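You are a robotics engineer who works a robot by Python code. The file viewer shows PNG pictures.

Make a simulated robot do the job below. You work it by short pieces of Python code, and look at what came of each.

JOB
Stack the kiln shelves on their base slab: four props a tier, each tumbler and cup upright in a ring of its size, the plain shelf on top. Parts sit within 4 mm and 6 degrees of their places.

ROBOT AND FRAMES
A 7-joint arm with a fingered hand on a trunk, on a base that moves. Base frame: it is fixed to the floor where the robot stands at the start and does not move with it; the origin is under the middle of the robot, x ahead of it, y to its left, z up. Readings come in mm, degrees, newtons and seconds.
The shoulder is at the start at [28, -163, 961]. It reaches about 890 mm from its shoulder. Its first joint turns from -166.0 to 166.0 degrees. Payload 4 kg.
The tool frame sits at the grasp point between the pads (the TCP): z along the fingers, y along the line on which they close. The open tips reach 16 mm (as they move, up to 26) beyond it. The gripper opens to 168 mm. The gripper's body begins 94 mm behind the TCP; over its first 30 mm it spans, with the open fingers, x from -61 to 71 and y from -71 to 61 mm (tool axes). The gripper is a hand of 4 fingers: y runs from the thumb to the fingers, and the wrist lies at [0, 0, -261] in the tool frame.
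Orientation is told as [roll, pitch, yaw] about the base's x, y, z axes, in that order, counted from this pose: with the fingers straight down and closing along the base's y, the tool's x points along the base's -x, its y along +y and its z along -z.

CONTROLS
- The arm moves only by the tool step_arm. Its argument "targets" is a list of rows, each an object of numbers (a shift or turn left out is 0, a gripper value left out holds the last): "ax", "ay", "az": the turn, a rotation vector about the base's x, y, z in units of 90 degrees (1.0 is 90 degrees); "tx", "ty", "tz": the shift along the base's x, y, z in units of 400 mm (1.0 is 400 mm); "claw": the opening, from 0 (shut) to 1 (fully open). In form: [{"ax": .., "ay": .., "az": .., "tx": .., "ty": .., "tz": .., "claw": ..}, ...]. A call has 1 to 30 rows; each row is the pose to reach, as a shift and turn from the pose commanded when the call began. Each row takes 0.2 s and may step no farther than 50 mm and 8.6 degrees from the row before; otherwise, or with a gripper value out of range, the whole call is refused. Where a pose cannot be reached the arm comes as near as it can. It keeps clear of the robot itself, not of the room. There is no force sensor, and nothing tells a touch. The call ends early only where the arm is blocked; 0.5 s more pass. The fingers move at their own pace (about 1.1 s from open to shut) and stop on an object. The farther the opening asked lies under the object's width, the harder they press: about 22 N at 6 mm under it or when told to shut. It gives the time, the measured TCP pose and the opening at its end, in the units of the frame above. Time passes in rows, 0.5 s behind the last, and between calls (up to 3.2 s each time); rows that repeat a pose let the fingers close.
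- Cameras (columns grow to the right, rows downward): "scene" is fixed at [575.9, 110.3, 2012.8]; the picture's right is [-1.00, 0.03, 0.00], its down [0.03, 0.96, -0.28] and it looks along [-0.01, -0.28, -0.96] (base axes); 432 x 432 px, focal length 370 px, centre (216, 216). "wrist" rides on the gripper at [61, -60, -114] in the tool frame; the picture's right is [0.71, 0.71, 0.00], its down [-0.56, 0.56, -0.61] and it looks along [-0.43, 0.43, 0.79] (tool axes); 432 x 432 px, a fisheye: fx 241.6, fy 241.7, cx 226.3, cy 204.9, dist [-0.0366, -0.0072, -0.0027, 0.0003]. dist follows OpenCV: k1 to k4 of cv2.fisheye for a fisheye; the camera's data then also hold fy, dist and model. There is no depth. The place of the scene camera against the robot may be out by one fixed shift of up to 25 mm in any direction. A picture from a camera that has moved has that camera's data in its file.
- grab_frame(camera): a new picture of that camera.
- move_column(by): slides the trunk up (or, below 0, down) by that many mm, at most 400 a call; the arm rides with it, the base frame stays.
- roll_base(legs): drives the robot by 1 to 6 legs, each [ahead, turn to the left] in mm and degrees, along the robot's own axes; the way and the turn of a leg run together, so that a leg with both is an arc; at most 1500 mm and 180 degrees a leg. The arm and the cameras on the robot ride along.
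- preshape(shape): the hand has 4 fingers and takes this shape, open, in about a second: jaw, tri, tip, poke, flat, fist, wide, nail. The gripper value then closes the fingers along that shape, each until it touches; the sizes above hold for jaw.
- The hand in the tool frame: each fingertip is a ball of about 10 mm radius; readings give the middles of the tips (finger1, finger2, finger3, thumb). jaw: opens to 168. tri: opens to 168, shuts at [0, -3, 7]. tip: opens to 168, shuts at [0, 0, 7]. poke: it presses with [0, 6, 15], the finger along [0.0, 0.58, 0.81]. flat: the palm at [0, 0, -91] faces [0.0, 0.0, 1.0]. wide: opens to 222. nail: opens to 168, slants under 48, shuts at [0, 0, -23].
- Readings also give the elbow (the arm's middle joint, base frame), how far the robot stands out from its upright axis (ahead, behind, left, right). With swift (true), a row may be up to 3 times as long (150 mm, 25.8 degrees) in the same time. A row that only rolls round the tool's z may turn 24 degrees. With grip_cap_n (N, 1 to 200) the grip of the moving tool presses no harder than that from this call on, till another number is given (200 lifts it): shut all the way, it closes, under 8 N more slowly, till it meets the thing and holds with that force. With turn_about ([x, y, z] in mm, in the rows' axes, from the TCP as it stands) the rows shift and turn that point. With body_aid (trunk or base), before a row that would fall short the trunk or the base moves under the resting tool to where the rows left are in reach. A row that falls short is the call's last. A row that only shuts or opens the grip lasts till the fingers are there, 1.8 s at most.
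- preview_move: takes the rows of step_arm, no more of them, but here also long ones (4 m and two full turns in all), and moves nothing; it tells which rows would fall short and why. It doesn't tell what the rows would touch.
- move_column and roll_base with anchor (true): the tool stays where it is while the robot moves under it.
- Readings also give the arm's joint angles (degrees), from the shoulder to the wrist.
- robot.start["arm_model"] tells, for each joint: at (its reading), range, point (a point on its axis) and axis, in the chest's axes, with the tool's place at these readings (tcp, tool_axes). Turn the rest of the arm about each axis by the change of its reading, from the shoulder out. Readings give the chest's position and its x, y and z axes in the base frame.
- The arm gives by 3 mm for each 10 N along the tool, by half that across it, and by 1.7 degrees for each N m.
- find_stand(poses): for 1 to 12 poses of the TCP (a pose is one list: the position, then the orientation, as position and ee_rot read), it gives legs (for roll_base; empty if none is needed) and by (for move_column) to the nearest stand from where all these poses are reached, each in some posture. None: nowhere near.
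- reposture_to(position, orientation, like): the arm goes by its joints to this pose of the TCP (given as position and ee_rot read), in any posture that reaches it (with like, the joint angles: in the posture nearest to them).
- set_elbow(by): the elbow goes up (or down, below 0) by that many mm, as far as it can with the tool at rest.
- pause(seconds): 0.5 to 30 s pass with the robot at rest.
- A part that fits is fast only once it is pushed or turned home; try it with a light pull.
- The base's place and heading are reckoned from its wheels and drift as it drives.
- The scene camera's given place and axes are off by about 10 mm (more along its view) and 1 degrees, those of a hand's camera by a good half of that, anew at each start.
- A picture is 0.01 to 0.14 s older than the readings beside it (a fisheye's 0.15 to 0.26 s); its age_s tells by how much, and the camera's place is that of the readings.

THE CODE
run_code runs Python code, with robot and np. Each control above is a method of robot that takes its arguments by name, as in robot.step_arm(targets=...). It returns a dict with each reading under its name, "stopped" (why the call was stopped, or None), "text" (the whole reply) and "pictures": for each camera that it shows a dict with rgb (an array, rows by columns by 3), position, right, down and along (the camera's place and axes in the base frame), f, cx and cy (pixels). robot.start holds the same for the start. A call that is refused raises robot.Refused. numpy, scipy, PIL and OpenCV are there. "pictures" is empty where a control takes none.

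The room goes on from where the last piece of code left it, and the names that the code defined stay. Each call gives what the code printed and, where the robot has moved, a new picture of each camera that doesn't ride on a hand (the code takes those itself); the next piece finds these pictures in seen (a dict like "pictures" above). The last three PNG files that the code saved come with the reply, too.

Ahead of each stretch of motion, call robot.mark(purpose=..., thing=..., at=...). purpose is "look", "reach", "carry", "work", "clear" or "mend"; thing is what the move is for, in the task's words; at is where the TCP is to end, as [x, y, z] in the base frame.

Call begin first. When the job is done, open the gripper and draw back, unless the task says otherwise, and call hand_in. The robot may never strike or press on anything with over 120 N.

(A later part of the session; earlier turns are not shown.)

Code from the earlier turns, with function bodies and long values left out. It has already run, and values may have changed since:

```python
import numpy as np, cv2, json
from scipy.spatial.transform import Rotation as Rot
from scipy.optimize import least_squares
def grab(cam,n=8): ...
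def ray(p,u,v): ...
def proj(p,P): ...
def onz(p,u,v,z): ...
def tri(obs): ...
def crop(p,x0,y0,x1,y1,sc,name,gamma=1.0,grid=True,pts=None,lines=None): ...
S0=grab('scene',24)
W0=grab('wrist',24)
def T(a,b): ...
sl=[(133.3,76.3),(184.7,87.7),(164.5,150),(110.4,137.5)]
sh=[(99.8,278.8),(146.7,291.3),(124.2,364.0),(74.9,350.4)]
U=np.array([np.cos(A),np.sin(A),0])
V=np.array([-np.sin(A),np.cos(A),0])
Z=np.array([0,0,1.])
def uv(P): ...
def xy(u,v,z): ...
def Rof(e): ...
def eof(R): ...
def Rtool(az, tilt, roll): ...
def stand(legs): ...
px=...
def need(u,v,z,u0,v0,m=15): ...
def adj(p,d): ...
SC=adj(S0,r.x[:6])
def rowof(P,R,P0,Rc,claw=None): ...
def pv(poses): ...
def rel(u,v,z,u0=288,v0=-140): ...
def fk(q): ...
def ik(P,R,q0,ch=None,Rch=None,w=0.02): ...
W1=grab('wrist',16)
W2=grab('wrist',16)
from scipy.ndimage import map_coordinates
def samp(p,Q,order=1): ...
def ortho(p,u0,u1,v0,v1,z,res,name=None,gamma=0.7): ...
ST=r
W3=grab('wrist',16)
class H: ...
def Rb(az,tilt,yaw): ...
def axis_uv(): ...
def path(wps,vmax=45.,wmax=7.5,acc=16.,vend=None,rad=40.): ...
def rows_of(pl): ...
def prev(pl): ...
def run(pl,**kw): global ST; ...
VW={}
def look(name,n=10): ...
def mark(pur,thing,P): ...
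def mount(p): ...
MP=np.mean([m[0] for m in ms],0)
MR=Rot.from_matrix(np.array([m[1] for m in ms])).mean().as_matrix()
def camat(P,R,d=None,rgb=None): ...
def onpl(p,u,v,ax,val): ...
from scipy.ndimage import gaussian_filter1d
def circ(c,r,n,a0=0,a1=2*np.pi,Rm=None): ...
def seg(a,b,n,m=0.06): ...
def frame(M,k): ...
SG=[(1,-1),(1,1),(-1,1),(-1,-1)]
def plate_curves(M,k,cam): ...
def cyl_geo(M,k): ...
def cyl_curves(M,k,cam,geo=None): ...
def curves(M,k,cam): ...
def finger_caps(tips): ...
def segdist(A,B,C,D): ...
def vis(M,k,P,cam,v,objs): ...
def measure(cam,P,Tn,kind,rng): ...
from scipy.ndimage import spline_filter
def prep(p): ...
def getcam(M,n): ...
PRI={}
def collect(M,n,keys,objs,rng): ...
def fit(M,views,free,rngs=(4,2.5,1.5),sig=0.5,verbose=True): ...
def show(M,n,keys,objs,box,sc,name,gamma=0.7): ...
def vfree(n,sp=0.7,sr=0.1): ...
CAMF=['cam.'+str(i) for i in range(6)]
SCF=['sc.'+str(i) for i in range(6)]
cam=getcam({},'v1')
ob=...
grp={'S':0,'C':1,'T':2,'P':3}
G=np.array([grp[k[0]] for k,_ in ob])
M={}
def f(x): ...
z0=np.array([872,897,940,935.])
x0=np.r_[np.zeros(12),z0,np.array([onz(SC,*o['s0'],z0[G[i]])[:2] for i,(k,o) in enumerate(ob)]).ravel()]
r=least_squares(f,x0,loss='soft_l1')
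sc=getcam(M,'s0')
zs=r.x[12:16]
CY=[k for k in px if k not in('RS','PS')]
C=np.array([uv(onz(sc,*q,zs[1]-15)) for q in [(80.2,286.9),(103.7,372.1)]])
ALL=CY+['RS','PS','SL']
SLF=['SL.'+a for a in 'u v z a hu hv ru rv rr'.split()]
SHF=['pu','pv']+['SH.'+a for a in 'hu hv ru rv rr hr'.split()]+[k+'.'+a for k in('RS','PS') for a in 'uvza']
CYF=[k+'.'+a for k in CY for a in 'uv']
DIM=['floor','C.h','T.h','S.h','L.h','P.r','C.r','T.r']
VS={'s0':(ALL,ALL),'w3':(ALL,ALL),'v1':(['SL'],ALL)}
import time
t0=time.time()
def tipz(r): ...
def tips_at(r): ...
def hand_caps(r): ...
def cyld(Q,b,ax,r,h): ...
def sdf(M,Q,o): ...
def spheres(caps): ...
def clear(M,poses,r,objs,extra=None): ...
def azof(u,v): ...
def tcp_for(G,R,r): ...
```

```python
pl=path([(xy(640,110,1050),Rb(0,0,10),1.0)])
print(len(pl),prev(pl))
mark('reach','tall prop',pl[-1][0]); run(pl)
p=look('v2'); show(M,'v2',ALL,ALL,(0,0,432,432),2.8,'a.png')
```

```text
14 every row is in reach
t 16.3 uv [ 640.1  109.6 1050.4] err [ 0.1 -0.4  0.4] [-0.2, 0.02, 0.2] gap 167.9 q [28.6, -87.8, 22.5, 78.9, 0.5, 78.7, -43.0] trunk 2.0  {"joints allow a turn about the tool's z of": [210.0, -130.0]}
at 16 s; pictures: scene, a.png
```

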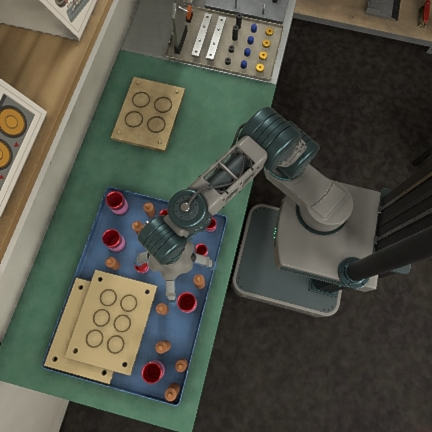

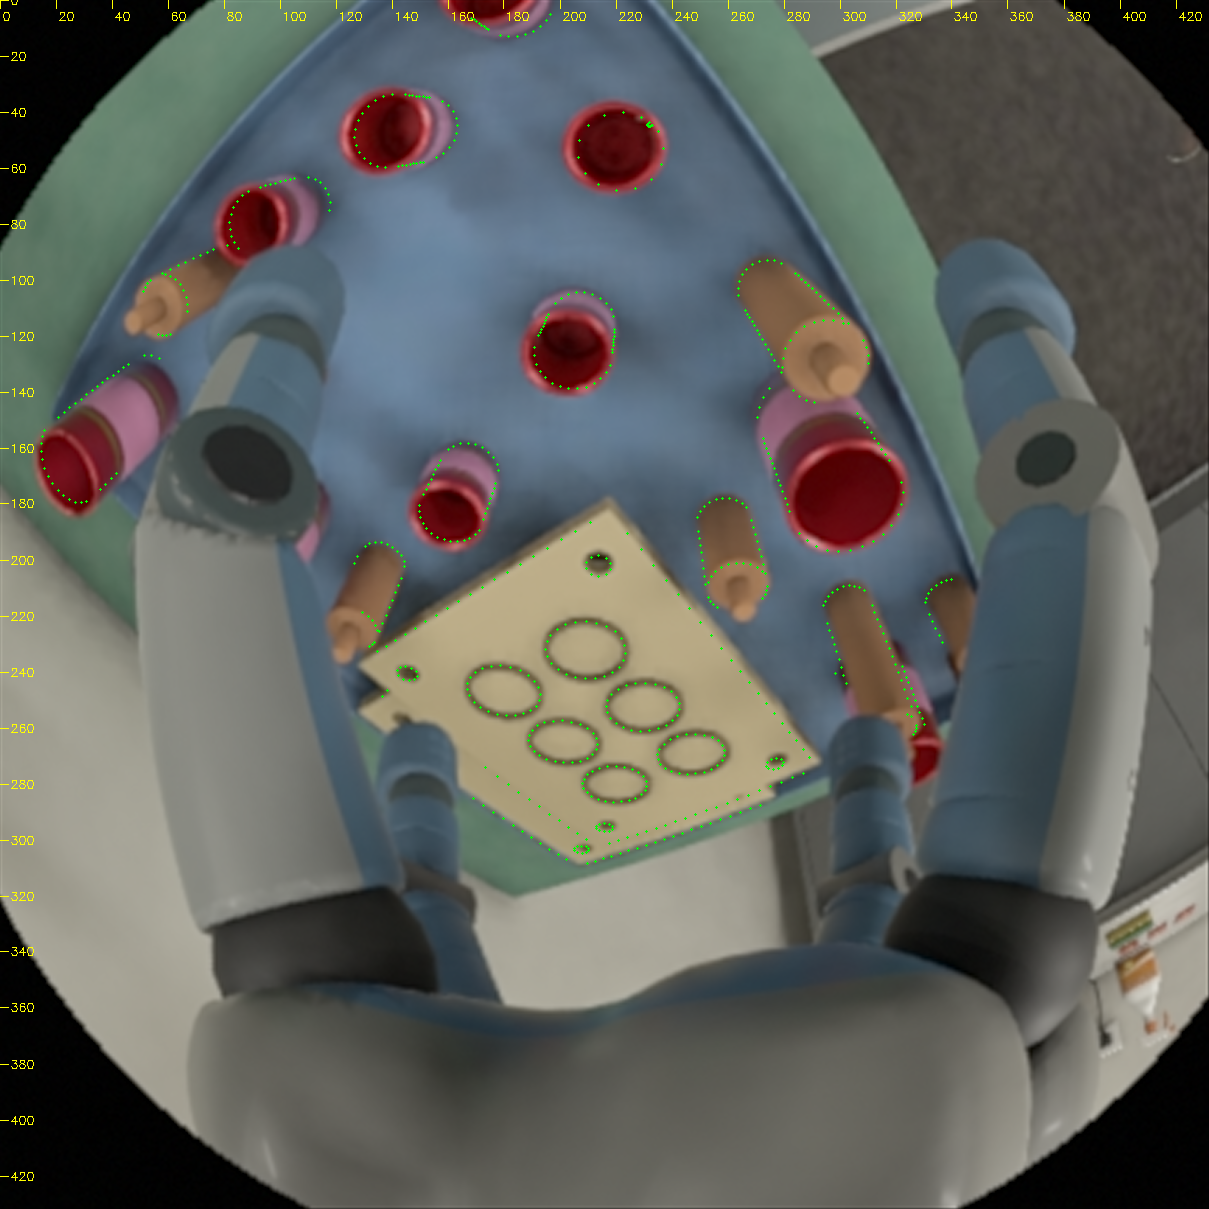

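```python
def cyl_curves(M,k,cam,geo=None):
    b,ax,r,h=cyl_geo(M,k) if geo is None else geo; t=k[0]
    d=cam['position']-b; d=d-(d@ax)*ax; D=np.linalg.norm(d); e1=d/D; e2=np.cross(ax,e1); Rm=np.stack([e1,e2,ax],1)
    def sil(r,z0,z1,n,w):
        a=np.arccos(min(r/D,0.999))
        return [seg(b+r*(np.cos(a)*e1+sg*np.sin(a)*e2)+z0*ax,b+r*(np.cos(a)*e1+sg*np.sin(a)*e2)+z1*ax,n,0.1)+('e',w) for sg in(-1,1)]
    out=sil(r,0,h if t in 'LS' else h*.9,14 if t in 'LT' else 8,1.)
    a=np.arccos(min(r/D,0.999))
    out.append(circ(b,r if t in 'LS' else M[t+'.r0'],10,-a*.85,a*.85,Rm)+('e',0.6))
    if t in 'LS':
        out.append(circ(b+h*ax,r,10,-a*.8,a*.8,Rm)+('e',0.3))
        out.append(circ(b+h*ax,r,4,a*1.1,np.radians(135),Rm)+('e',0.6)); out.append(circ(b+h*ax,r,4,-np.radians(135),-a*1.1,Rm)+('e',0.6))
    else: out.append(circ(b+h*ax,M[t+'.r2'],16,a*1.1,2*np.pi-a*1.1,Rm)+('e',0.8))
    return out
M.update({'C.r2':18,'T.r2':25.5,'C.r0':16.3,'T.r0':24.2}); DIM+=['C.r2','T.r2','C.r0','T.r0']
VS['v2']=(ALL,ALL); VF=vfree('w3',.5,.07)+vfree('v1',.5,.07)+vfree('v2',.5,.07)
fit(M,VS,CAMF+SCF+SLF+SHF+CYF+DIM+VF,rngs=(4,3,2,1.5,1.2))
show(M,'v2',ALL,ALL,(110,20,350,300),4.6,'a.png')
crop(VW['v2'],235,80,335,230,8,'b.png',0.8)
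crop(VW['v2'],5,55,135,195,8,'c.png',0.8)
```

```text
s0/T1:54,0.43 s0/T2:51,0.39 s0/T3:54,0.62 s0/T4:54,0.26 s0/L1:56,0.10 s0/L2:55,0.12 s0/L3:55,0.09 s0/L4:54,0.10 s0/S1:44,0.11 s0/S2:44,0.18 s0/S3:42,0.13 s0/S4:42,0.11 s0/C1:41,0.16 s0/C2:41,0.16 s0/C3:42,0.25 s0/C4:42,0.29 s0/C5:42,0.23 s0/C6:42,0.14 s0/RS:264,0.09 s0/PS:75,0.08 s0/SL:192,0.14 w3/T1:53,0.25 w3/T2:32,0.21 w3/L1:48,0.19 w3/L2:13,0.43 w3/S1:44,0.18 w3/S2:28,0.56 w3/C1:40,0.32 w3/C2:35,0.14 w3/C3:25,0.47 w3/C6:33,0.29 w3/RS:33,0.27 w3/PS:21,0.57 w3/SL:73,0.08 v1/SL:180,0.12 v2/T1:38,0.25 v2/T3:43,0.54 v2/T4:11,0.13 v2/L2:56,0.15 v2/L3:40,0.20 v2/S1:27,0.14 v2/S2:26,0.12 v2/S3:44,0.10 v2/S4:14,0.08 v2/C1:29,0.35 v2/C2:42,0.26 v2/C3:13,0.43 v2/C4:42,0.40 v2/C5:41,0.62 v2/C6:42,0.62 v2/RS:251,0.12 v2/PS:41,0.11
cam.0 0.85±1.1  cam.1 -4.65±1.0  cam.2 -0.79±2.3  cam.3 0.13±0.1  cam.4 0.13±0.1  cam.5 0.77±0.1  sc.0 14.26±3.7  sc.1 -9.81±2.9  sc.2 10.76±3.4  sc.3 0.23±0.1  sc.4 0.91±0.2  sc.5 0.38±0.1  SL.u 896.72±1.1  SL.v -402.27±1.3  SL.z 868.47±2.4  SL.a -1.35±0.2  SL.hu 96.73±0.4  SL.hv 126.03±0.4  SL.ru 40.73±0.2  SL.rv 40.49±0.1  SL.rr 29.62±0.1  pu 73.02±0.3  pv 103.51±0.4  SH.hu 96.94±0.4  SH.hv 127.21±0.4  SH.ru 31.50±0.1  SH.rv 58.95±0.2  SH.rr 22.54±0.1  SH.hr 6.44±0.2  RS.u 796.93±1.6  RS.v 294.80±1.5  RS.z 892.29±2.3  RS.a -0.99±0.1  PS.u 849.37±1.8  PS.v 330.72±1.7  PS.z 878.62±2.3  PS.a -0.87±0.2  T1.u 885.56±1.3  T1.v -45.99±1.3  T2.u 860.38±1.4  T2.v 71.75±1.4  T3.u 598.49±1.3  T3.v 196.65±1.2  T4.u 638.76±1.6  T4.v 394.98±1.6  L1.u 790.99±1.3  L1.v 20.70±1.3  L2.u 578.29±1.2  L2.v 129.91±1.1  L3.u 631.50±1.5  L3.v 327.30±1.5  L4.u 576.47±1.7  L4.v 431.79±1.8  S1.u 787.59±1.2  S1.v -53.80±1.2  S2.u 847.62±1.5  S2.v 136.18±1.4  S3.u 664.89±1.4  S3.v 229.79±1.3  S4.u 571.18±1.5  S4.v 364.52±1.6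  C1.u 731.07±1.1  C1.v -45.00±1.2  C2.u 660.00±1.1  C2.v -29.59±1.1  C3.u 589.68±1.0  C3.v -52.33±1.1  C4.u 596.21±1.1  C4.v 36.67±1.1  C5.u 662.18±1.2  C5.v 95.57±1.2  C6.u 759.51±1.3  C6.v 122.60±1.3  floor 853.82±2.3  C.h 44.87±0.7  T.h 87.55±0.7  S.h 59.52±0.7  L.h 105.41±0.8  P.r 15.16±0.1  C.r 16.44±0.1  T.r 25.58±0.1  C.r2 16.53±0.2  T.r2 23.30±0.4  C.r0 15.97±0.2  T.r0 20.30±0.5
at 16 s; pictures: a.png, b.png, c.png
```

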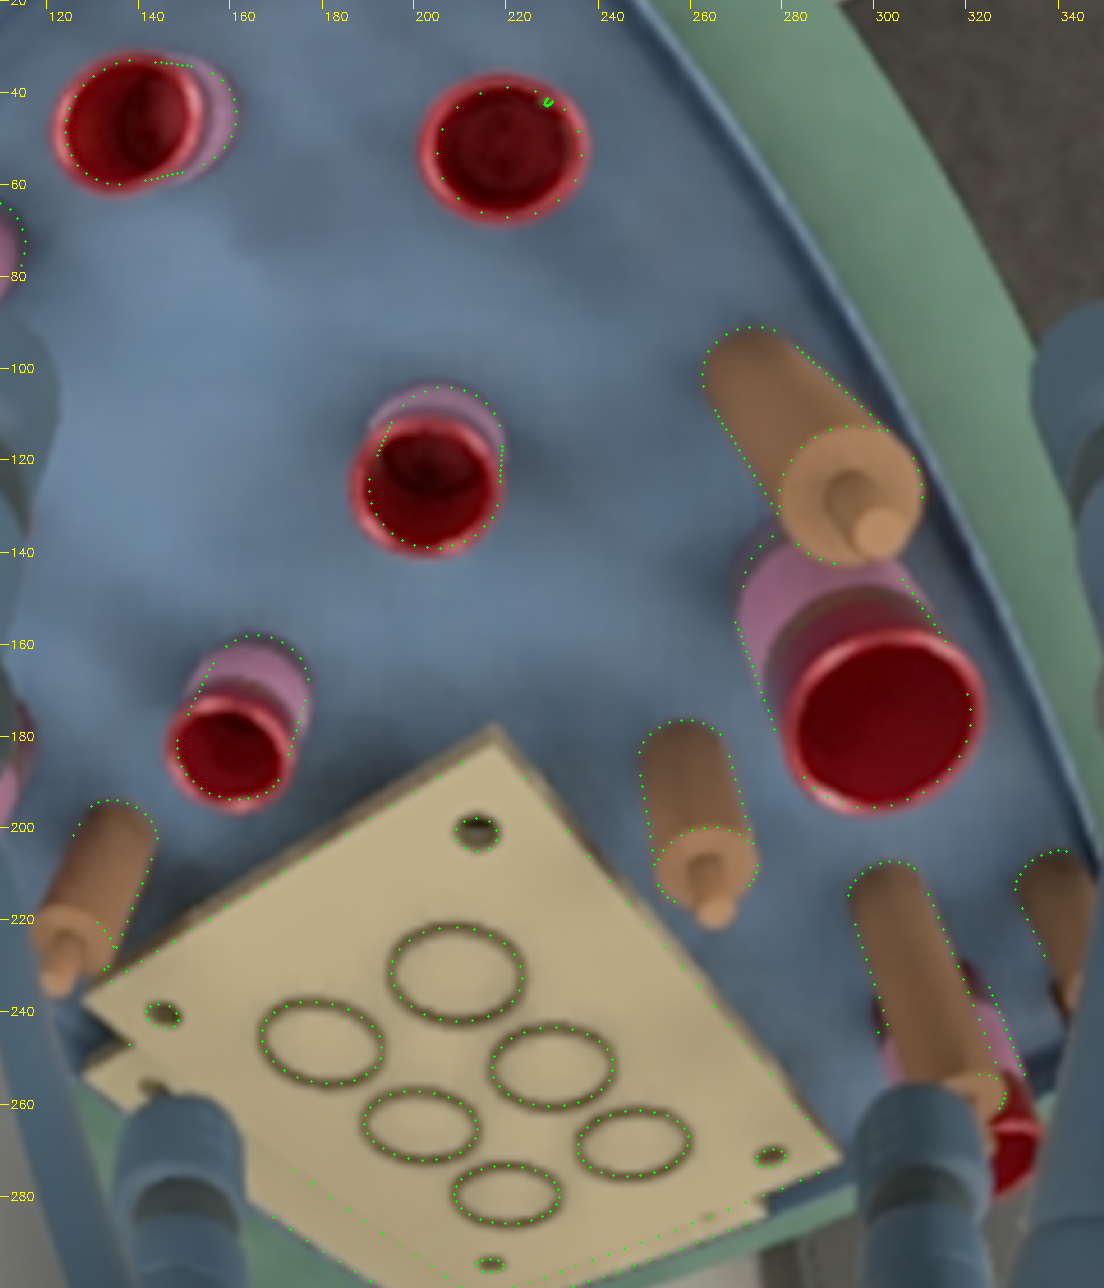

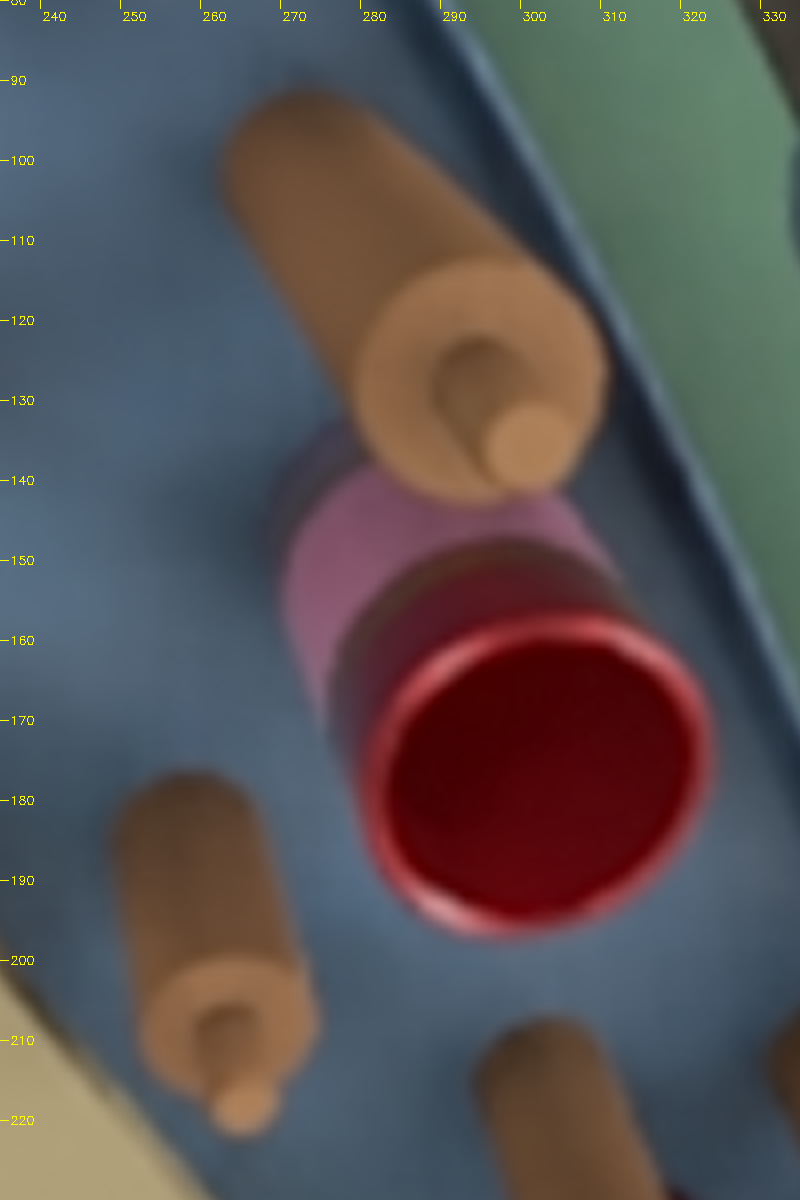

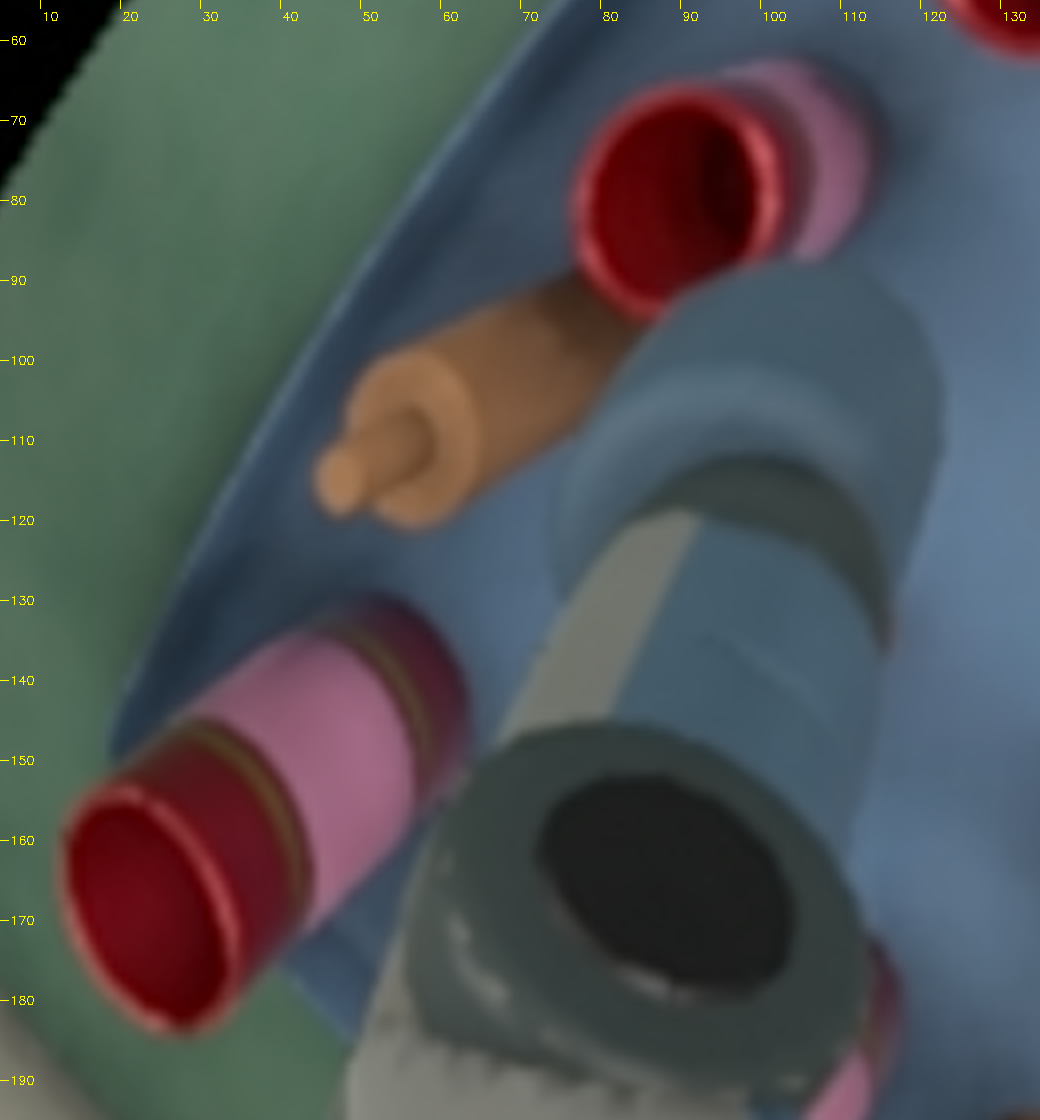

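```python
def prep(p):
    if 'spl' not in p or len(p['spl'])<4:
        im=p['rgb'].astype(float); red=np.clip((im[...,0]-im[...,1])/(im.sum(-1)+30),-0.12,0.13)*300
        p['spl']=[spline_filter(im[...,c]) for c in range(3)]+[spline_filter(red)]
    if p.get('model')=='fisheye' and 'P' not in p:
        Rc_=np.stack([p['right'],p['down'],p['along']],1); R1=Rot.from_matrix(Rc_@MR.T); R2=Rot.from_matrix(Rof(p['st']['ee_rot']))
        p['R']=Rot.concatenate([R1,R2]).mean().as_matrix(); p['P']=(p['position']-p['R']@MP+np.array(p['st']['position']))/2
    return p
def measure(cam,P,Tn,kind,rng):
    q=proj(cam,P); t=proj(cam,P+0.5*Tn)-q; t/=np.linalg.norm(t,axis=1)[:,None]+1e-9; n=np.c_[-t[:,1],t[:,0]]
    o=np.arange(-rng-1,rng+1.01,0.25); G=q[:,None,None]+n[:,None,None]*o[None,:,None,None]+t[:,None,None]*np.array([-.7,0,.7])[None,None,:,None]
    I=np.stack([map_coordinates(cam['spl'][c],[G[...,1],G[...,0]],order=3,prefilter=False,mode='nearest') for c in ([3] if kind=='c' else range(3))],-1).mean(2)
    if kind=='r': S=gaussian_filter1d(I.mean(-1),3.5,axis=1,order=2)*16*1.5
    else: S=np.linalg.norm(gaussian_filter1d(I,1.5 if kind=='e' else 2.5,axis=1,order=1),axis=-1)*4
    Sw=S*np.exp(-0.5*(o/(rng*0.9))**2); Sw[:,:4]=0; Sw[:,-4:]=0
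    i=np.clip(Sw.argmax(1),4,len(o)-5); j=np.arange(len(P))
    for _ in range(3): i=np.clip(i+(S[j,i+1]>S[j,i])-(S[j,i-1]>S[j,i]).astype(int),2,len(o)-3)
    a,b,c=S[j,i-1],S[j,i],S[j,i+1]; ok=(b>=a)&(b>=c)&(b>(3. if kind!='c' else 6))
    off=o[i]+0.25*0.5*(a-c)/np.minimum(a-2*b+c,-1e-9)
    return q+n*off[:,None],n,ok,b
def cyl_curves(M,k,cam,geo=None):
    b,ax,r,h=cyl_geo(M,k) if geo is None else geo; t=k[0]; kd='e' if t in 'LS' else 'c'
    d=cam['position']-b; d=d-(d@ax)*ax; D=np.linalg.norm(d); e1=d/D; e2=np.cross(ax,e1); Rm=np.stack([e1,e2,ax],1)
    sc_=cam.get('model')!='fisheye'
    if kd=='c': r=r+(M.get(t+'.bs',0) if sc_ else 0)
    def sil(r,z0,z1,n,w):
        a=np.arccos(min(r/D,0.999))
        return [seg(b+r*(np.cos(a)*e1+sg*np.sin(a)*e2)+z0*ax,b+r*(np.cos(a)*e1+sg*np.sin(a)*e2)+z1*ax,n,0.1)+(kd,w) for sg in(-1,1)]
    out=sil(r,0,h,14 if t in 'LT' else 8,1. if kd=='e' else .6)
    a=np.arccos(min(r/D,0.999))
    out.append(circ(b,r if t in 'LS' else r+M[t+'.d0'],10,-a*.85,a*.85,Rm)+(kd,0.6 if kd=='e' else .3))
    if t in 'LS':
        out.append(circ(b+h*ax,r,10,-a*.8,a*.8,Rm)+('e',0.5))
        out.append(circ(b+h*ax,r,4,a*1.1,np.radians(135),Rm)+('e',0.6)); out.append(circ(b+h*ax,r,4,-np.radians(135),-a*1.1,Rm)+('e',0.6))
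        out.append(circ(b+(h+M['P.ph'])*ax,M['P.pr'],10,0,2*np.pi,Rm)+('e',0.01 if sc_ else 0.6))
    else: out.append(circ(b+h*ax,r+M[t+'.d2'],16,a*1.1,2*np.pi-a*1.1,Rm)+('c',0.6))
    return out
M.update({'C.r':18,'T.r':26,'C.d2':0,'T.d2':0,'C.d0':0,'T.d0':0,'P.ph':22,'P.pr':5.3})
DIM=['floor','C.h','T.h','S.h','L.h','P.r','C.r','T.r','C.d2','T.d2','C.d0','T.d0','C.bs','T.bs','P.ph','P.pr']
for k in ['C.d2','T.d2','C.d0','T.d0','C.bs','T.bs']: PRI[k]=(0,1.)
fit(M,VS,CAMF+SCF+SLF+SHF+CYF+DIM+VF,rngs=(3,2,1.5,1.2))
show(M,'v2',ALL,ALL,(110,20,350,300),4.6,'a.png')
print([ (n,np.round([M[n+'.%d'%i] for i in range(6)],2).tolist()) for n in('w3','v1','v2')])
```

```text
s0/T1:54,0.37 s0/T2:54,0.30 s0/T3:54,0.20 s0/T4:54,0.17 s0/L1:66,0.13 s0/L2:65,0.14 s0/L3:65,0.09 s0/L4:64,0.11 s0/S1:54,0.20 s0/S2:54,0.14 s0/S3:54,0.17 s0/S4:54,0.14 s0/C1:42,0.14 s0/C2:42,0.14 s0/C3:42,0.24 s0/C4:42,0.17 s0/C5:42,0.19 s0/C6:42,0.17 s0/RS:264,0.07 s0/PS:75,0.09 s0/SL:192,0.13 w3/T1:54,0.37 w3/T2:32,0.21 w3/L1:56,0.32 w3/L2:9,0.29 w3/S1:54,0.24 w3/S2:38,0.43 w3/C1:38,0.35 w3/C2:34,0.29 w3/C3:23,0.57 w3/C6:36,0.62 w3/RS:35,0.29 w3/PS:21,0.44 w3/SL:68,0.08 v1/SL:178,0.12 v2/T1:38,0.32 v2/T3:43,0.21 v2/T4:12,0.30 v2/L2:66,0.18 v2/L3:39,0.23 v2/S1:37,0.14 v2/S2:23,0.07 v2/S3:54,0.13 v2/S4:15,0.18 v2/C1:23,0.23 v2/C2:41,0.14 v2/C3:17,0.43 v2/C4:16,0.13 v2/C5:42,0.20 v2/C6:42,0.33 v2/RS:251,0.12 v2/PS:40,0.10
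cam.0 0.15±1.1  cam.1 -3.99±1.1  cam.2 -1.19±2.3  cam.3 0.29±0.1  cam.4 0.04±0.1  cam.5 0.78±0.1  sc.0 15.87±3.7  sc.1 -3.38±3.0  sc.2 15.12±3.7  sc.3 0.53±0.1  sc.4 0.80±0.2  sc.5 0.48±0.1  SL.u 897.01±1.2  SL.v -403.01±1.4  SL.z 867.91±2.4  SL.a -1.37±0.2  SL.hu 96.72±0.4  SL.hv 126.19±0.4  SL.ru 40.67±0.2  SL.rv 40.53±0.1  SL.rr 29.62±0.1  pu 72.75±0.4  pv 103.02±0.4  SH.hu 96.56±0.4  SH.hv 126.58±0.5  SH.ru 31.39±0.1  SH.rv 58.62±0.2  SH.rr 22.44±0.1  SH.hr 6.46±0.2  RS.u 796.92±1.7  RS.v 293.50±1.6  RS.z 892.55±2.3  RS.a -1.00±0.1  PS.u 849.30±1.9  PS.v 329.11±1.8  PS.z 878.49±2.3  PS.a -0.88±0.2  T1.u 886.83±1.4  T1.v -46.37±1.4  T2.u 859.75±1.6  T2.v 69.57±1.4  T3.u 597.96±1.3  T3.v 195.53±1.3  T4.u 640.45±1.7  T4.v 394.03±1.8  L1.u 791.33±1.4  L1.v 20.14±1.3  L2.u 578.79±1.2  L2.v 129.86±1.2  L3.u 632.08±1.5  L3.v 326.04±1.5  L4.u 577.47±1.7  L4.v 430.09±1.9  S1.u 787.96±1.3  S1.v -54.40±1.2  S2.u 847.40±1.6  S2.v 135.38±1.4  S3.u 665.29±1.4  S3.v 229.02±1.4  S4.u 572.06±1.6  S4.v 363.10±1.7  C1.u 732.79±1.2  C1.v -46.01±1.2  C2.u 660.73±1.1  C2.v -30.21±1.1  C3.u 591.16±1.1  C3.v -53.30±1.2  C4.u 597.37±1.1  C4.v 35.04±1.1  C5.u 664.23±1.3  C5.v 93.76±1.2  C6.u 761.16±1.5  C6.v 122.34±1.3  floor 854.80±2.3  C.h 46.13±0.8  T.h 88.38±0.9  S.h 58.59±0.6  L.h 104.62±0.8  P.r 15.14±0.1  C.r 19.79±0.2  T.r 27.02±0.2  C.d2 0.49±0.2  T.d2 0.12±0.4  C.d0 -1.77±0.4  T.d0 -1.50±0.6  C.bs 1.01±0.2  T.bs 1.48±0.3  P.ph 20.78±0.5  P.pr 5.03±0.2
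[('w3', [0.08, -0.08, 0.15, -0.07, -0.01, 0.09]), ('v1', [-0.07, 0.08, -0.3, -0.0, 0.03, 0.04]), ('v2', [-0.0, 0.0, 0.18, 0.1, 0.02, -0.14])]
at 16 s; pictures: a.png
```

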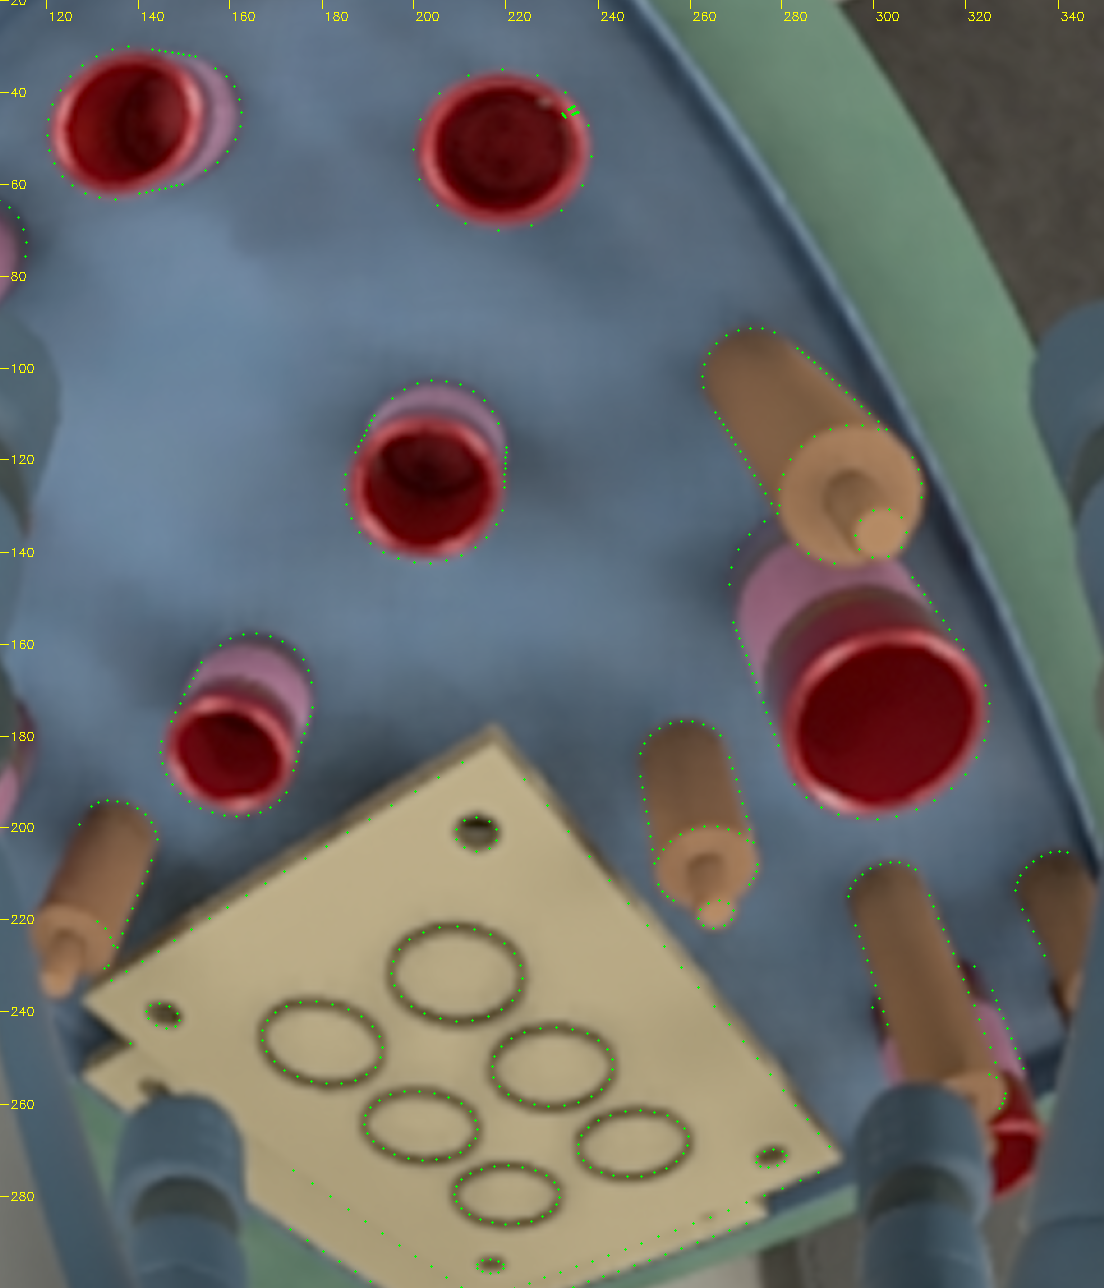

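```python
def cl(r): return (r-10)/84
k='L2'; R=Rb(0,0,21); GH=87
G_=xy(M[k+'.u'],M[k+'.v'],M['floor']+GH); Pg=tcp_for(G_,R,25)
pl=path([(Pg+Z*75,R,cl(45)),(Pg+Z*45,R,cl(36))],vmax=30)
print(len(pl),prev(pl),clear(M,pl,None,ALL))
mark('reach','tall prop',Pg); run(pl+[pl[-1]]); print(ST['fingertips'])
p=look('v3'); VS['v3']=(ALL,ALL); VF+=vfree('v3',.5,.07)
fit(M,VS,CAMF+SCF+SLF+SHF+CYF+DIM+VF,rngs=(3,2,1.5,1.2))
show(M,'v3',ALL,ALL,(0,0,432,432),2.8,'a.png')
```

```text
5 every row is in reach (18.4, 'L2')
t 17.9 uv [ 578.2  130.4 1000.3] err [-0.6  0.5  1.1] [0.07, 0.31, -0.0] gap 73.3 q [29.6, -97.0, 22.4, 89.4, -0.6, 68.3, -44.6] trunk 2.0  {"joints allow a turn about the tool's z of": [220.0, -120.0]}
[[47.6, -0.3, 7.6], [0.3, 48.5, 6.8], [-48.2, 0.2, 7.0], [0.5, -43.0, 5.6]]
s0/T1:54,0.37 s0/T2:54,0.30 s0/T3:54,0.23 s0/T4:54,0.15 s0/L1:66,0.15 s0/L2:65,0.14 s0/L3:65,0.14 s0/L4:63,0.11 s0/S1:54,0.19 s0/S2:54,0.17 s0/S3:54,0.18 s0/S4:54,0.15 s0/C1:42,0.14 s0/C2:42,0.14 s0/C3:42,0.26 s0/C4:42,0.16 s0/C5:42,0.16 s0/C6:42,0.17 s0/RS:264,0.07 s0/PS:74,0.09 s0/SL:192,0.11 w3/T1:54,0.38 w3/T2:33,0.16 w3/L1:56,0.31 w3/L2:10,0.17 w3/S1:54,0.23 w3/S2:38,0.49 w3/C1:37,0.30 w3/C2:33,0.26 w3/C3:22,0.59 w3/C6:31,0.63 w3/RS:33,0.30 w3/PS:21,0.36 w3/SL:72,0.08 v1/SL:182,0.12 v2/T1:35,0.23 v2/T3:43,0.33 v2/T4:10,0.33 v2/L2:65,0.19 v2/L3:39,0.20 v2/S1:36,0.11 v2/S2:26,0.09 v2/S3:54,0.14 v2/S4:14,0.17 v2/C1:23,0.19 v2/C2:41,0.13 v2/C3:17,0.46 v2/C4:16,0.20 v2/C5:42,0.22 v2/C6:42,0.36 v2/RS:252,0.12 v2/PS:40,0.09 v3/T1:12,0.20 v3/T2:44,0.26 v3/T3:34,0.48 v3/T4:31,0.53 v3/L1:51,0.12 v3/L2:66,0.18 v3/L3:57,0.17 v3/S1:12,0.22 v3/S3:22,0.18 v3/C1:25,0.54 v3/C2:40,0.19 v3/C3:15,0.31 v3/C4:42,0.26 v3/C5:11,0.81 v3/RS:55,0.20 v3/PS:9,0.09
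cam.0 0.63±1.0  cam.1 -3.40±1.0  cam.2 -0.91±2.3  cam.3 0.26±0.1  cam.4 -0.00±0.1  cam.5 0.71±0.1  sc.0 15.53±3.6  sc.1 -2.25±2.9  sc.2 15.68±3.5  sc.3 0.57±0.1  sc.4 0.80±0.2  sc.5 0.54±0.1  SL.u 896.63±1.1  SL.v -402.38±1.3  SL.z 868.57±2.3  SL.a -1.35±0.2  SL.hu 96.55±0.4  SL.hv 125.87±0.4  SL.ru 40.59±0.2  SL.rv 40.46±0.1  SL.rr 29.56±0.1  pu 72.89±0.3  pv 102.91±0.4  SH.hu 96.60±0.4  SH.hv 126.45±0.5  SH.ru 31.34±0.1  SH.rv 58.54±0.2  SH.rr 22.41±0.1  SH.hr 6.52±0.2  RS.u 797.32±1.6  RS.v 293.62±1.4  RS.z 892.73±2.3  RS.a -1.06±0.1  PS.u 849.64±1.8  PS.v 329.16±1.6  PS.z 878.67±2.3  PS.a -0.96±0.2  T1.u 886.47±1.4  T1.v -45.97±1.3  T2.u 859.71±1.5  T2.v 70.17±1.2  T3.u 598.43±1.2  T3.v 195.80±1.1  T4.u 641.19±1.5  T4.v 394.49±1.6  L1.u 791.11±1.3  L1.v 20.83±1.1  L2.u 579.09±1.1  L2.v 130.60±1.0  L3.u 632.79±1.4  L3.v 326.26±1.4  L4.u 578.19±1.6  L4.v 430.36±1.7  S1.u 787.88±1.2  S1.v -54.07±1.1  S2.u 847.65±1.5  S2.v 135.58±1.3  S3.u 665.64±1.3  S3.v 229.31±1.2  S4.u 572.67±1.4  S4.v 363.37±1.5  C1.u 732.95±1.1  C1.v -45.66±1.1  C2.u 660.88±1.0  C2.v -29.79±1.0  C3.u 591.34±1.0  C3.v -52.78±1.0  C4.u 597.19±1.0  C4.v 35.84±0.9  C5.u 664.64±1.2  C5.v 94.34±1.0  C6.u 761.62±1.4  C6.v 122.67±1.2  floor 854.94±2.3  C.h 46.01±0.7  T.h 89.36±0.6  S.h 58.87±0.5  L.h 104.85±0.5  P.r 15.17±0.1  C.r 19.76±0.1  T.r 26.87±0.2  C.d2 0.40±0.2  T.d2 -0.13±0.3  C.d0 -1.74±0.3  T.d0 -1.77±0.5  C.bs 1.04±0.2  T.bs 1.66±0.2  P.ph 20.48±0.4  P.pr 5.20±0.2
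at 18 s; pictures: scene, a.png
```

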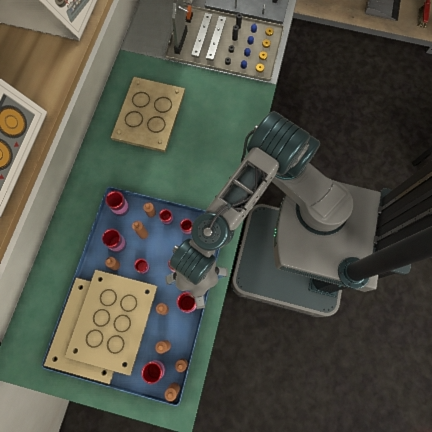

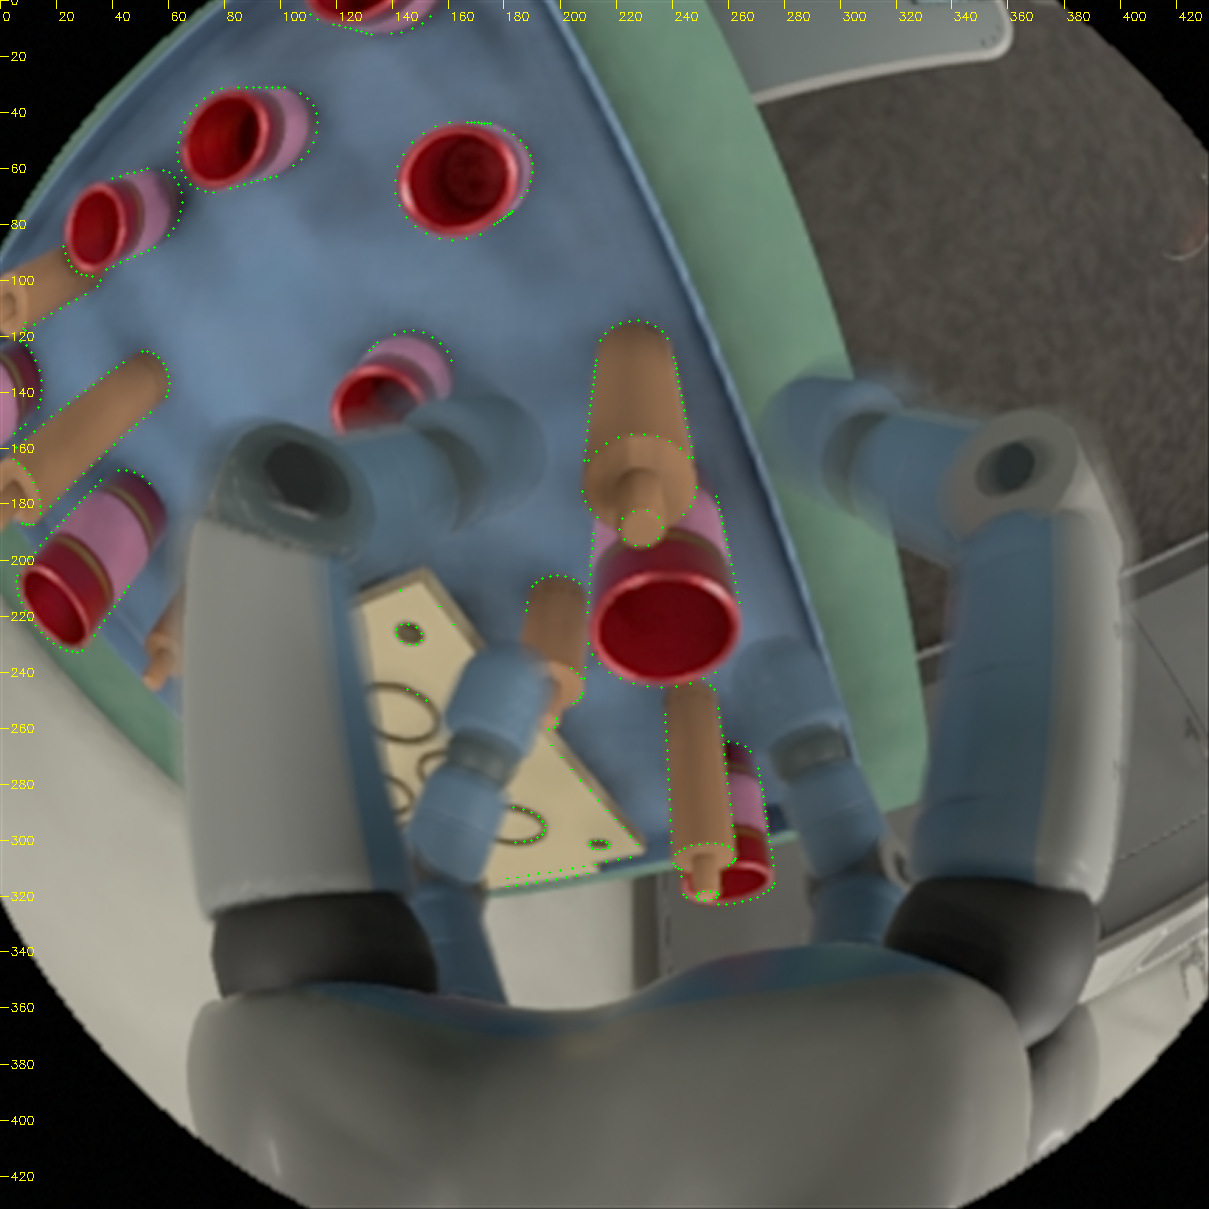

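```python
r=robot.pause(seconds=0.5); ST=r; print(r['text'])
p=look('v3b'); crop(p,40,100,420,380,3.2,'a.png',0.55,pts=proj(camat(np.zeros(3),np.eye(3),np.array([M[c] for c in CAMF])),np.array(r['fingertips'])))
```

```text
t: 18.6
position: [592.1, -30.0, 1000.5]
ee_rot: [0.1, 0.3, 5.3]
finger_gap: 53.3
shape: jaw
fingertips: [[34.7, -0.3, 5.8], [-0.5, 34.2, 5.7], [-34.2, 0.7, 5.9], [0.0, -34.6, 5.5]]
joint angles: [29.6, -97.0, 22.4, 89.3, -0.6, 68.4, -44.6]
elbow: [417.6, -245.4, 1334.0]
trunk travel left (down, up): [-588.0, 2.0]
robot x, y, heading: [158.4, -211.4, -17.1]
stands out: [440.0, 258.0, 379.0, 267.0]
chest position: [160.4, -210.6, 1103.7]
chest axes: [[0.9554, -0.2954, 0.0], [0.2954, 0.9554, -0.0001], [0.0, 0.0001, 1.0]]
at 19 s; pictures: scene, a.png
```

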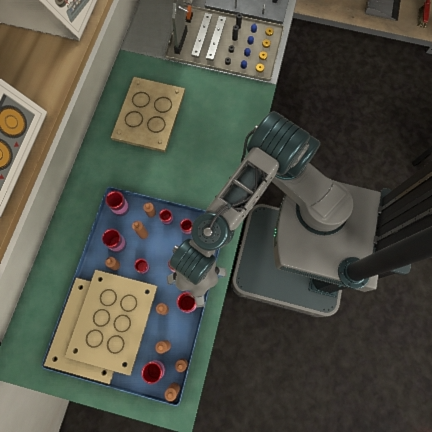

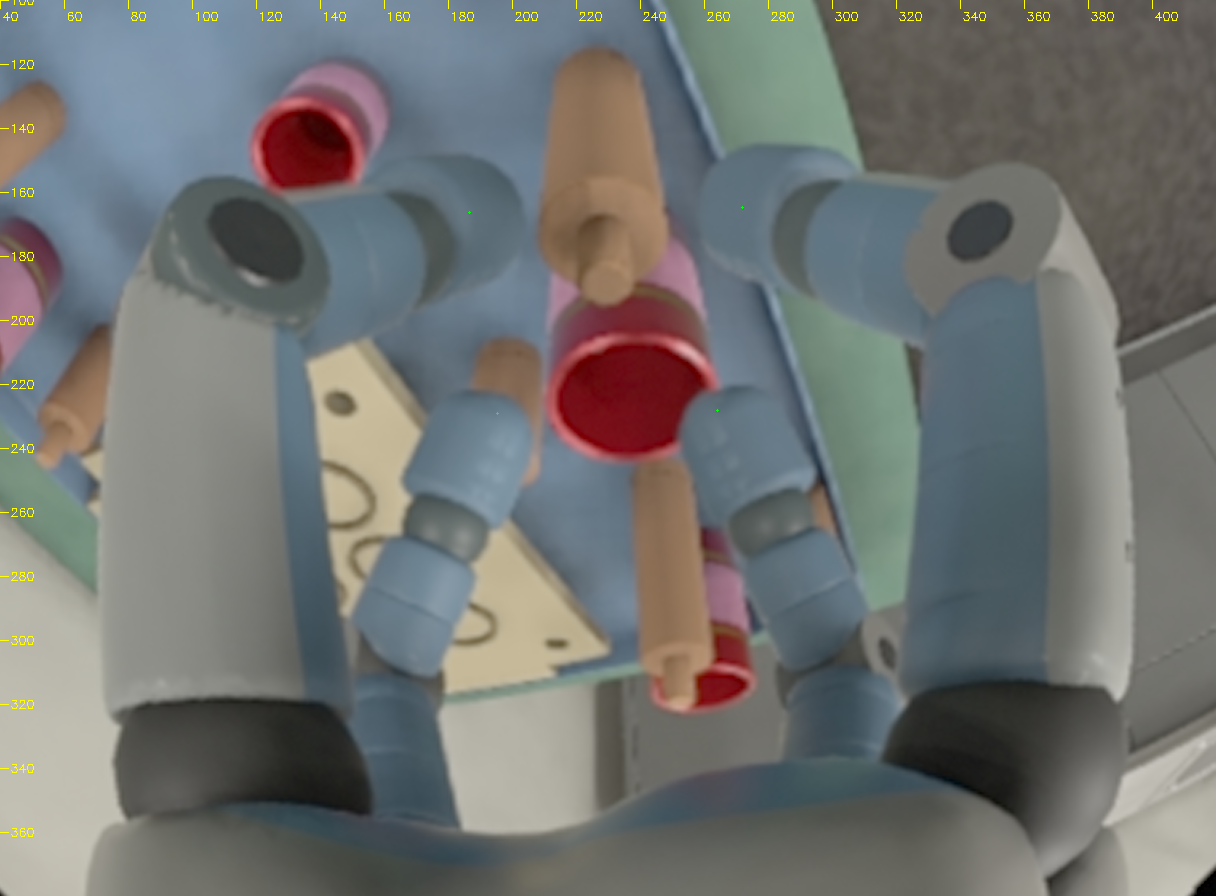

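```python
ct=camat(np.zeros(3),np.eye(3),np.array([M[c] for c in CAMF]))
for nm,q,ax,val in [('thumb mid open',(88.3,165.7),0,14),('f1 mid open',(373,163.5),1,-12),('f2 mid open',(322.5,311),0,12),('thumb mid',(119.5,174.5),0,14),('f1 mid',(346,172),1,-12),('f2 mid',(317,303.5),0,12),('f2 dist',(281,263),0,3),('f3 dist',(179,264),1,-3)]:
    print(nm,onpl(ct,*q,ax,val))
def tipz(r): return 6. if r<=94 else 7-19*((r-94)/27)**1.3
def finger_caps(tips):
    caps=[]
    for t in np.asarray(tips,float):
        r=np.hypot(t[0],t[1]); e=np.array([t[0],t[1],0])/r; kn=46*e+[0,0,-101]
        m1=np.interp(r,[10,34,94,121],[56,62,71,84])*e+[0,0,np.interp(r,[10,34,94,121],[-51,-53,-58,-68])]
        caps+=[(kn,m1,13.5),(m1,(m1+t)/2,12.),((m1+t)/2,t-(t-m1)/np.linalg.norm(t-m1)*2,12.)]
    return caps
VW['v3']=VW.pop('v3b'); prep(VW['v3'])
fit(M,VS,CAMF+SCF+SLF+SHF+CYF+DIM+VF,rngs=(1.5,1.2),verbose=False); print([round(M[c],2) for c in CAMF],M['L2.u'],M['L2.v'],M['floor'])
def bias(n=6):
    L=H.log[-n:]; return np.mean([l[2] for l in L],0)*len(L)/(len(L)+1.)
print(bias())
G_=xy(M[k+'.u'],M[k+'.v'],M['floor']+GH); Pg=tcp_for(G_,R,25)-bias()
pl=path([(Pg,R,None)],vmax=20); print(len(pl),clear(M,pl,35,[o for o in ALL if o!=k]))
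run(pl+[(Pg,R,0.)],grip_cap_n=15); print(ST['fingertips'])
p=look('g1'); show(M,'g1',[k],[],(130,60,330,280),5.5,'a.png')
```

```text
thumb mid open [ 14.  -73.2 -59.9]
f1 mid open [ 73.4 -12.  -57.6]
f2 mid open [ 12.   65.1 -55.4]
thumb mid [ 14.  -63.6 -54.3]
f1 mid [ 64.4 -12.  -52.6]
f2 mid [ 12.   59.3 -51.7]
f2 dist [  3.   41.2 -23.7]
f3 dist [-42.1  -3.  -22.9]
[0.57, -3.39, -0.9, 0.24, -0.01, 0.7] 579.2259400405799 130.66690551076576 854.9753626879923
[0.1 0.  0.2]
4 (6.2, 'T3')
t 21.2 uv [580.  130.7 947.8] err [ 0.9  0.1 -0. ] [0.07, 0.31, -0.1] gap 29.8 q [32.2, -99.6, 27.7, 91.6, -0.5, 60.7, -44.9] trunk 2.0  {"joints allow a turn about the tool's z of": [220.0, -120.0]}
[[26.2, -0.5, 7.0], [0.1, 21.9, 7.6], [-22.0, 0.4, 7.3], [0.3, -26.5, 6.9]]
at 21 s; pictures: scene, a.png
```

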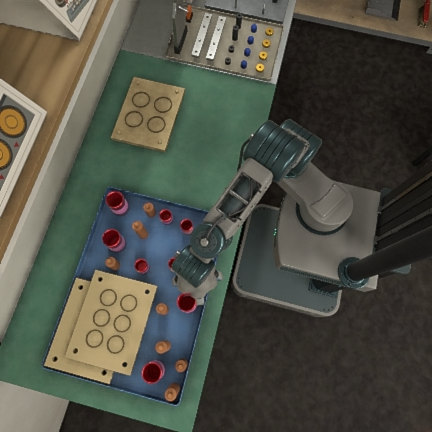

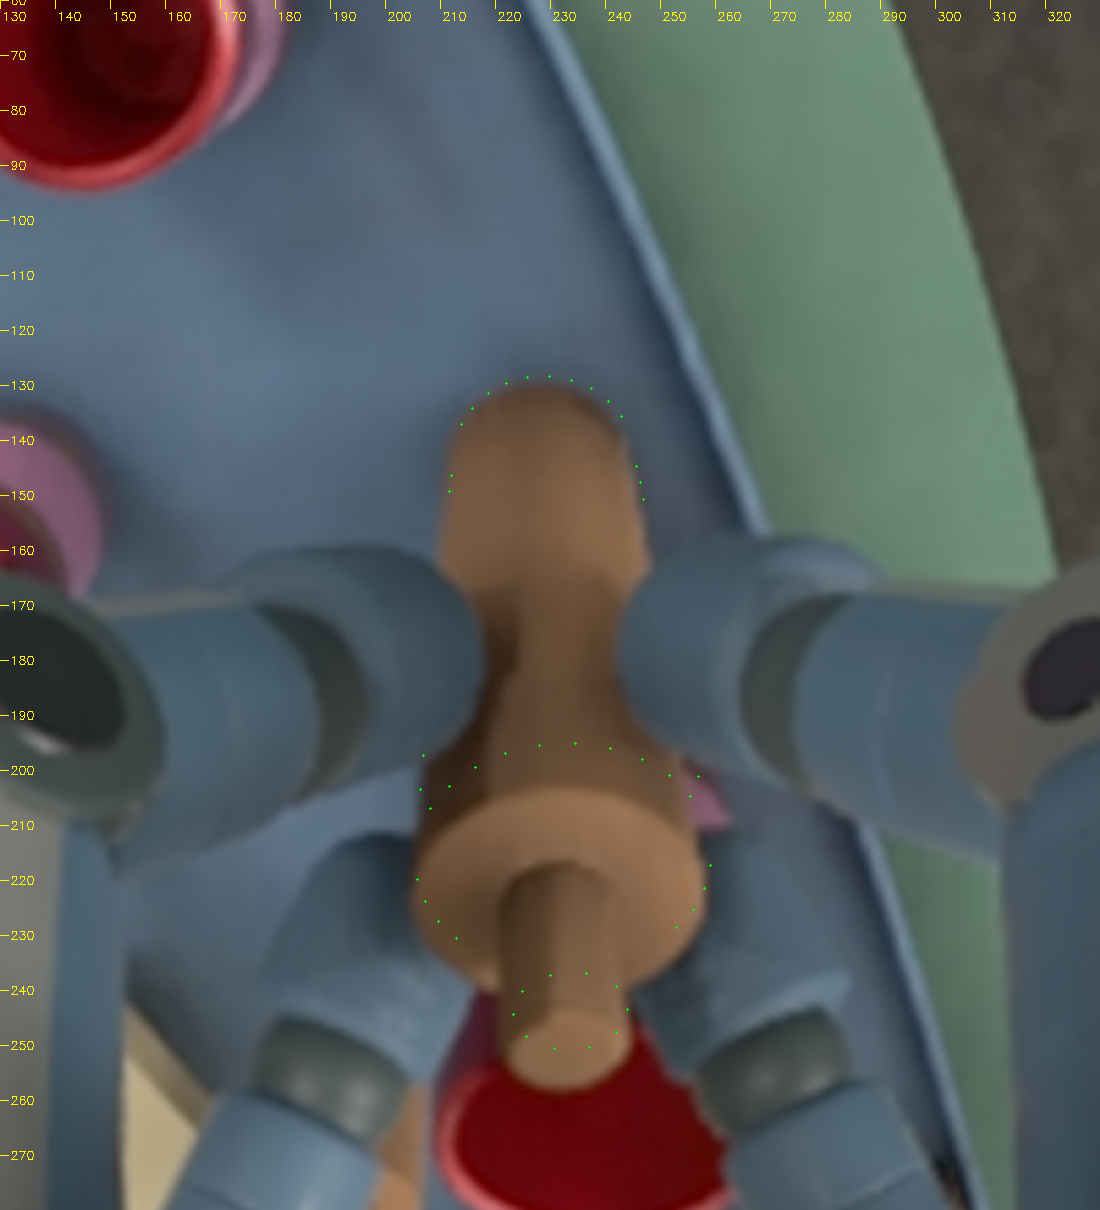

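```python
r=robot.pause(seconds=0.5); ST=r; print(r['position'],r['ee_rot'],r['finger_gap'],r['fingertips'])
p=look('g1')
oth=[o for o in ALL if o!=k]
fit(M,{'g1':(oth,ALL)},vfree('g1',1.5,.3),verbose=2)
cam=getcam(M,'g1')
b,ax,r_,h=cyl_geo(M,k)
for nm,q,hh,rr in [('pegtop',(232.8,251.2),h+20.5,0),('top',(231.6,222),h,0),('bot edge',(228,129.7),0,15)]:
    for dz in (0,3,6): print(nm,dz,uv(onz(cam,*q,b[2]+hh+dz))-uv(b))
show(M,'g1',ALL,ALL,(0,0,432,432),2.8,'a.png')
```

```text
[594.1, -29.6, 947.5] [0.1, 0.3, 5.3] 29.5 [[23.1, -0.5, 5.8], [-0.3, 20.3, 6.6], [-20.3, 0.6, 5.0], [0.1, -23.0, 5.6]]
g1/T2:36,0.38 g1/T3:7,0.16 g1/L1:26,0.17 g1/L3:17,0.09 g1/S2:30,0.21 g1/C1:10,0.47 g1/C2:23,0.29 g1/C3:5,0.40 g1/C4:41,0.37 g1/C5:17,0.31 g1/RS:34,0.28 g1/PS:5,0.08
g1.0 -1.18±0.1  g1.1 0.63±0.2  g1.2 -0.63±0.3  g1.3 -0.01±0.1  g1.4 -0.06±0.1  g1.5 0.15±0.0
pegtop 0 [  1.2   4.3 125.2]
pegtop 3 [ -0.    1.1 128.2]
pegtop 6 [ -1.3  -2.1 131.2]
top 0 [  0.6   2.6 104.7]
top 3 [ -0.4   0.1 107.7]
top 6 [ -1.4  -2.4 110.7]
bot edge 0 [ -6.1 -13.1   0. ]
bot edge 3 [ -6.5 -14.1   3. ]
bot edge 6 [ -6.9 -15.1   6. ]
at 22 s; pictures: scene, a.png
```

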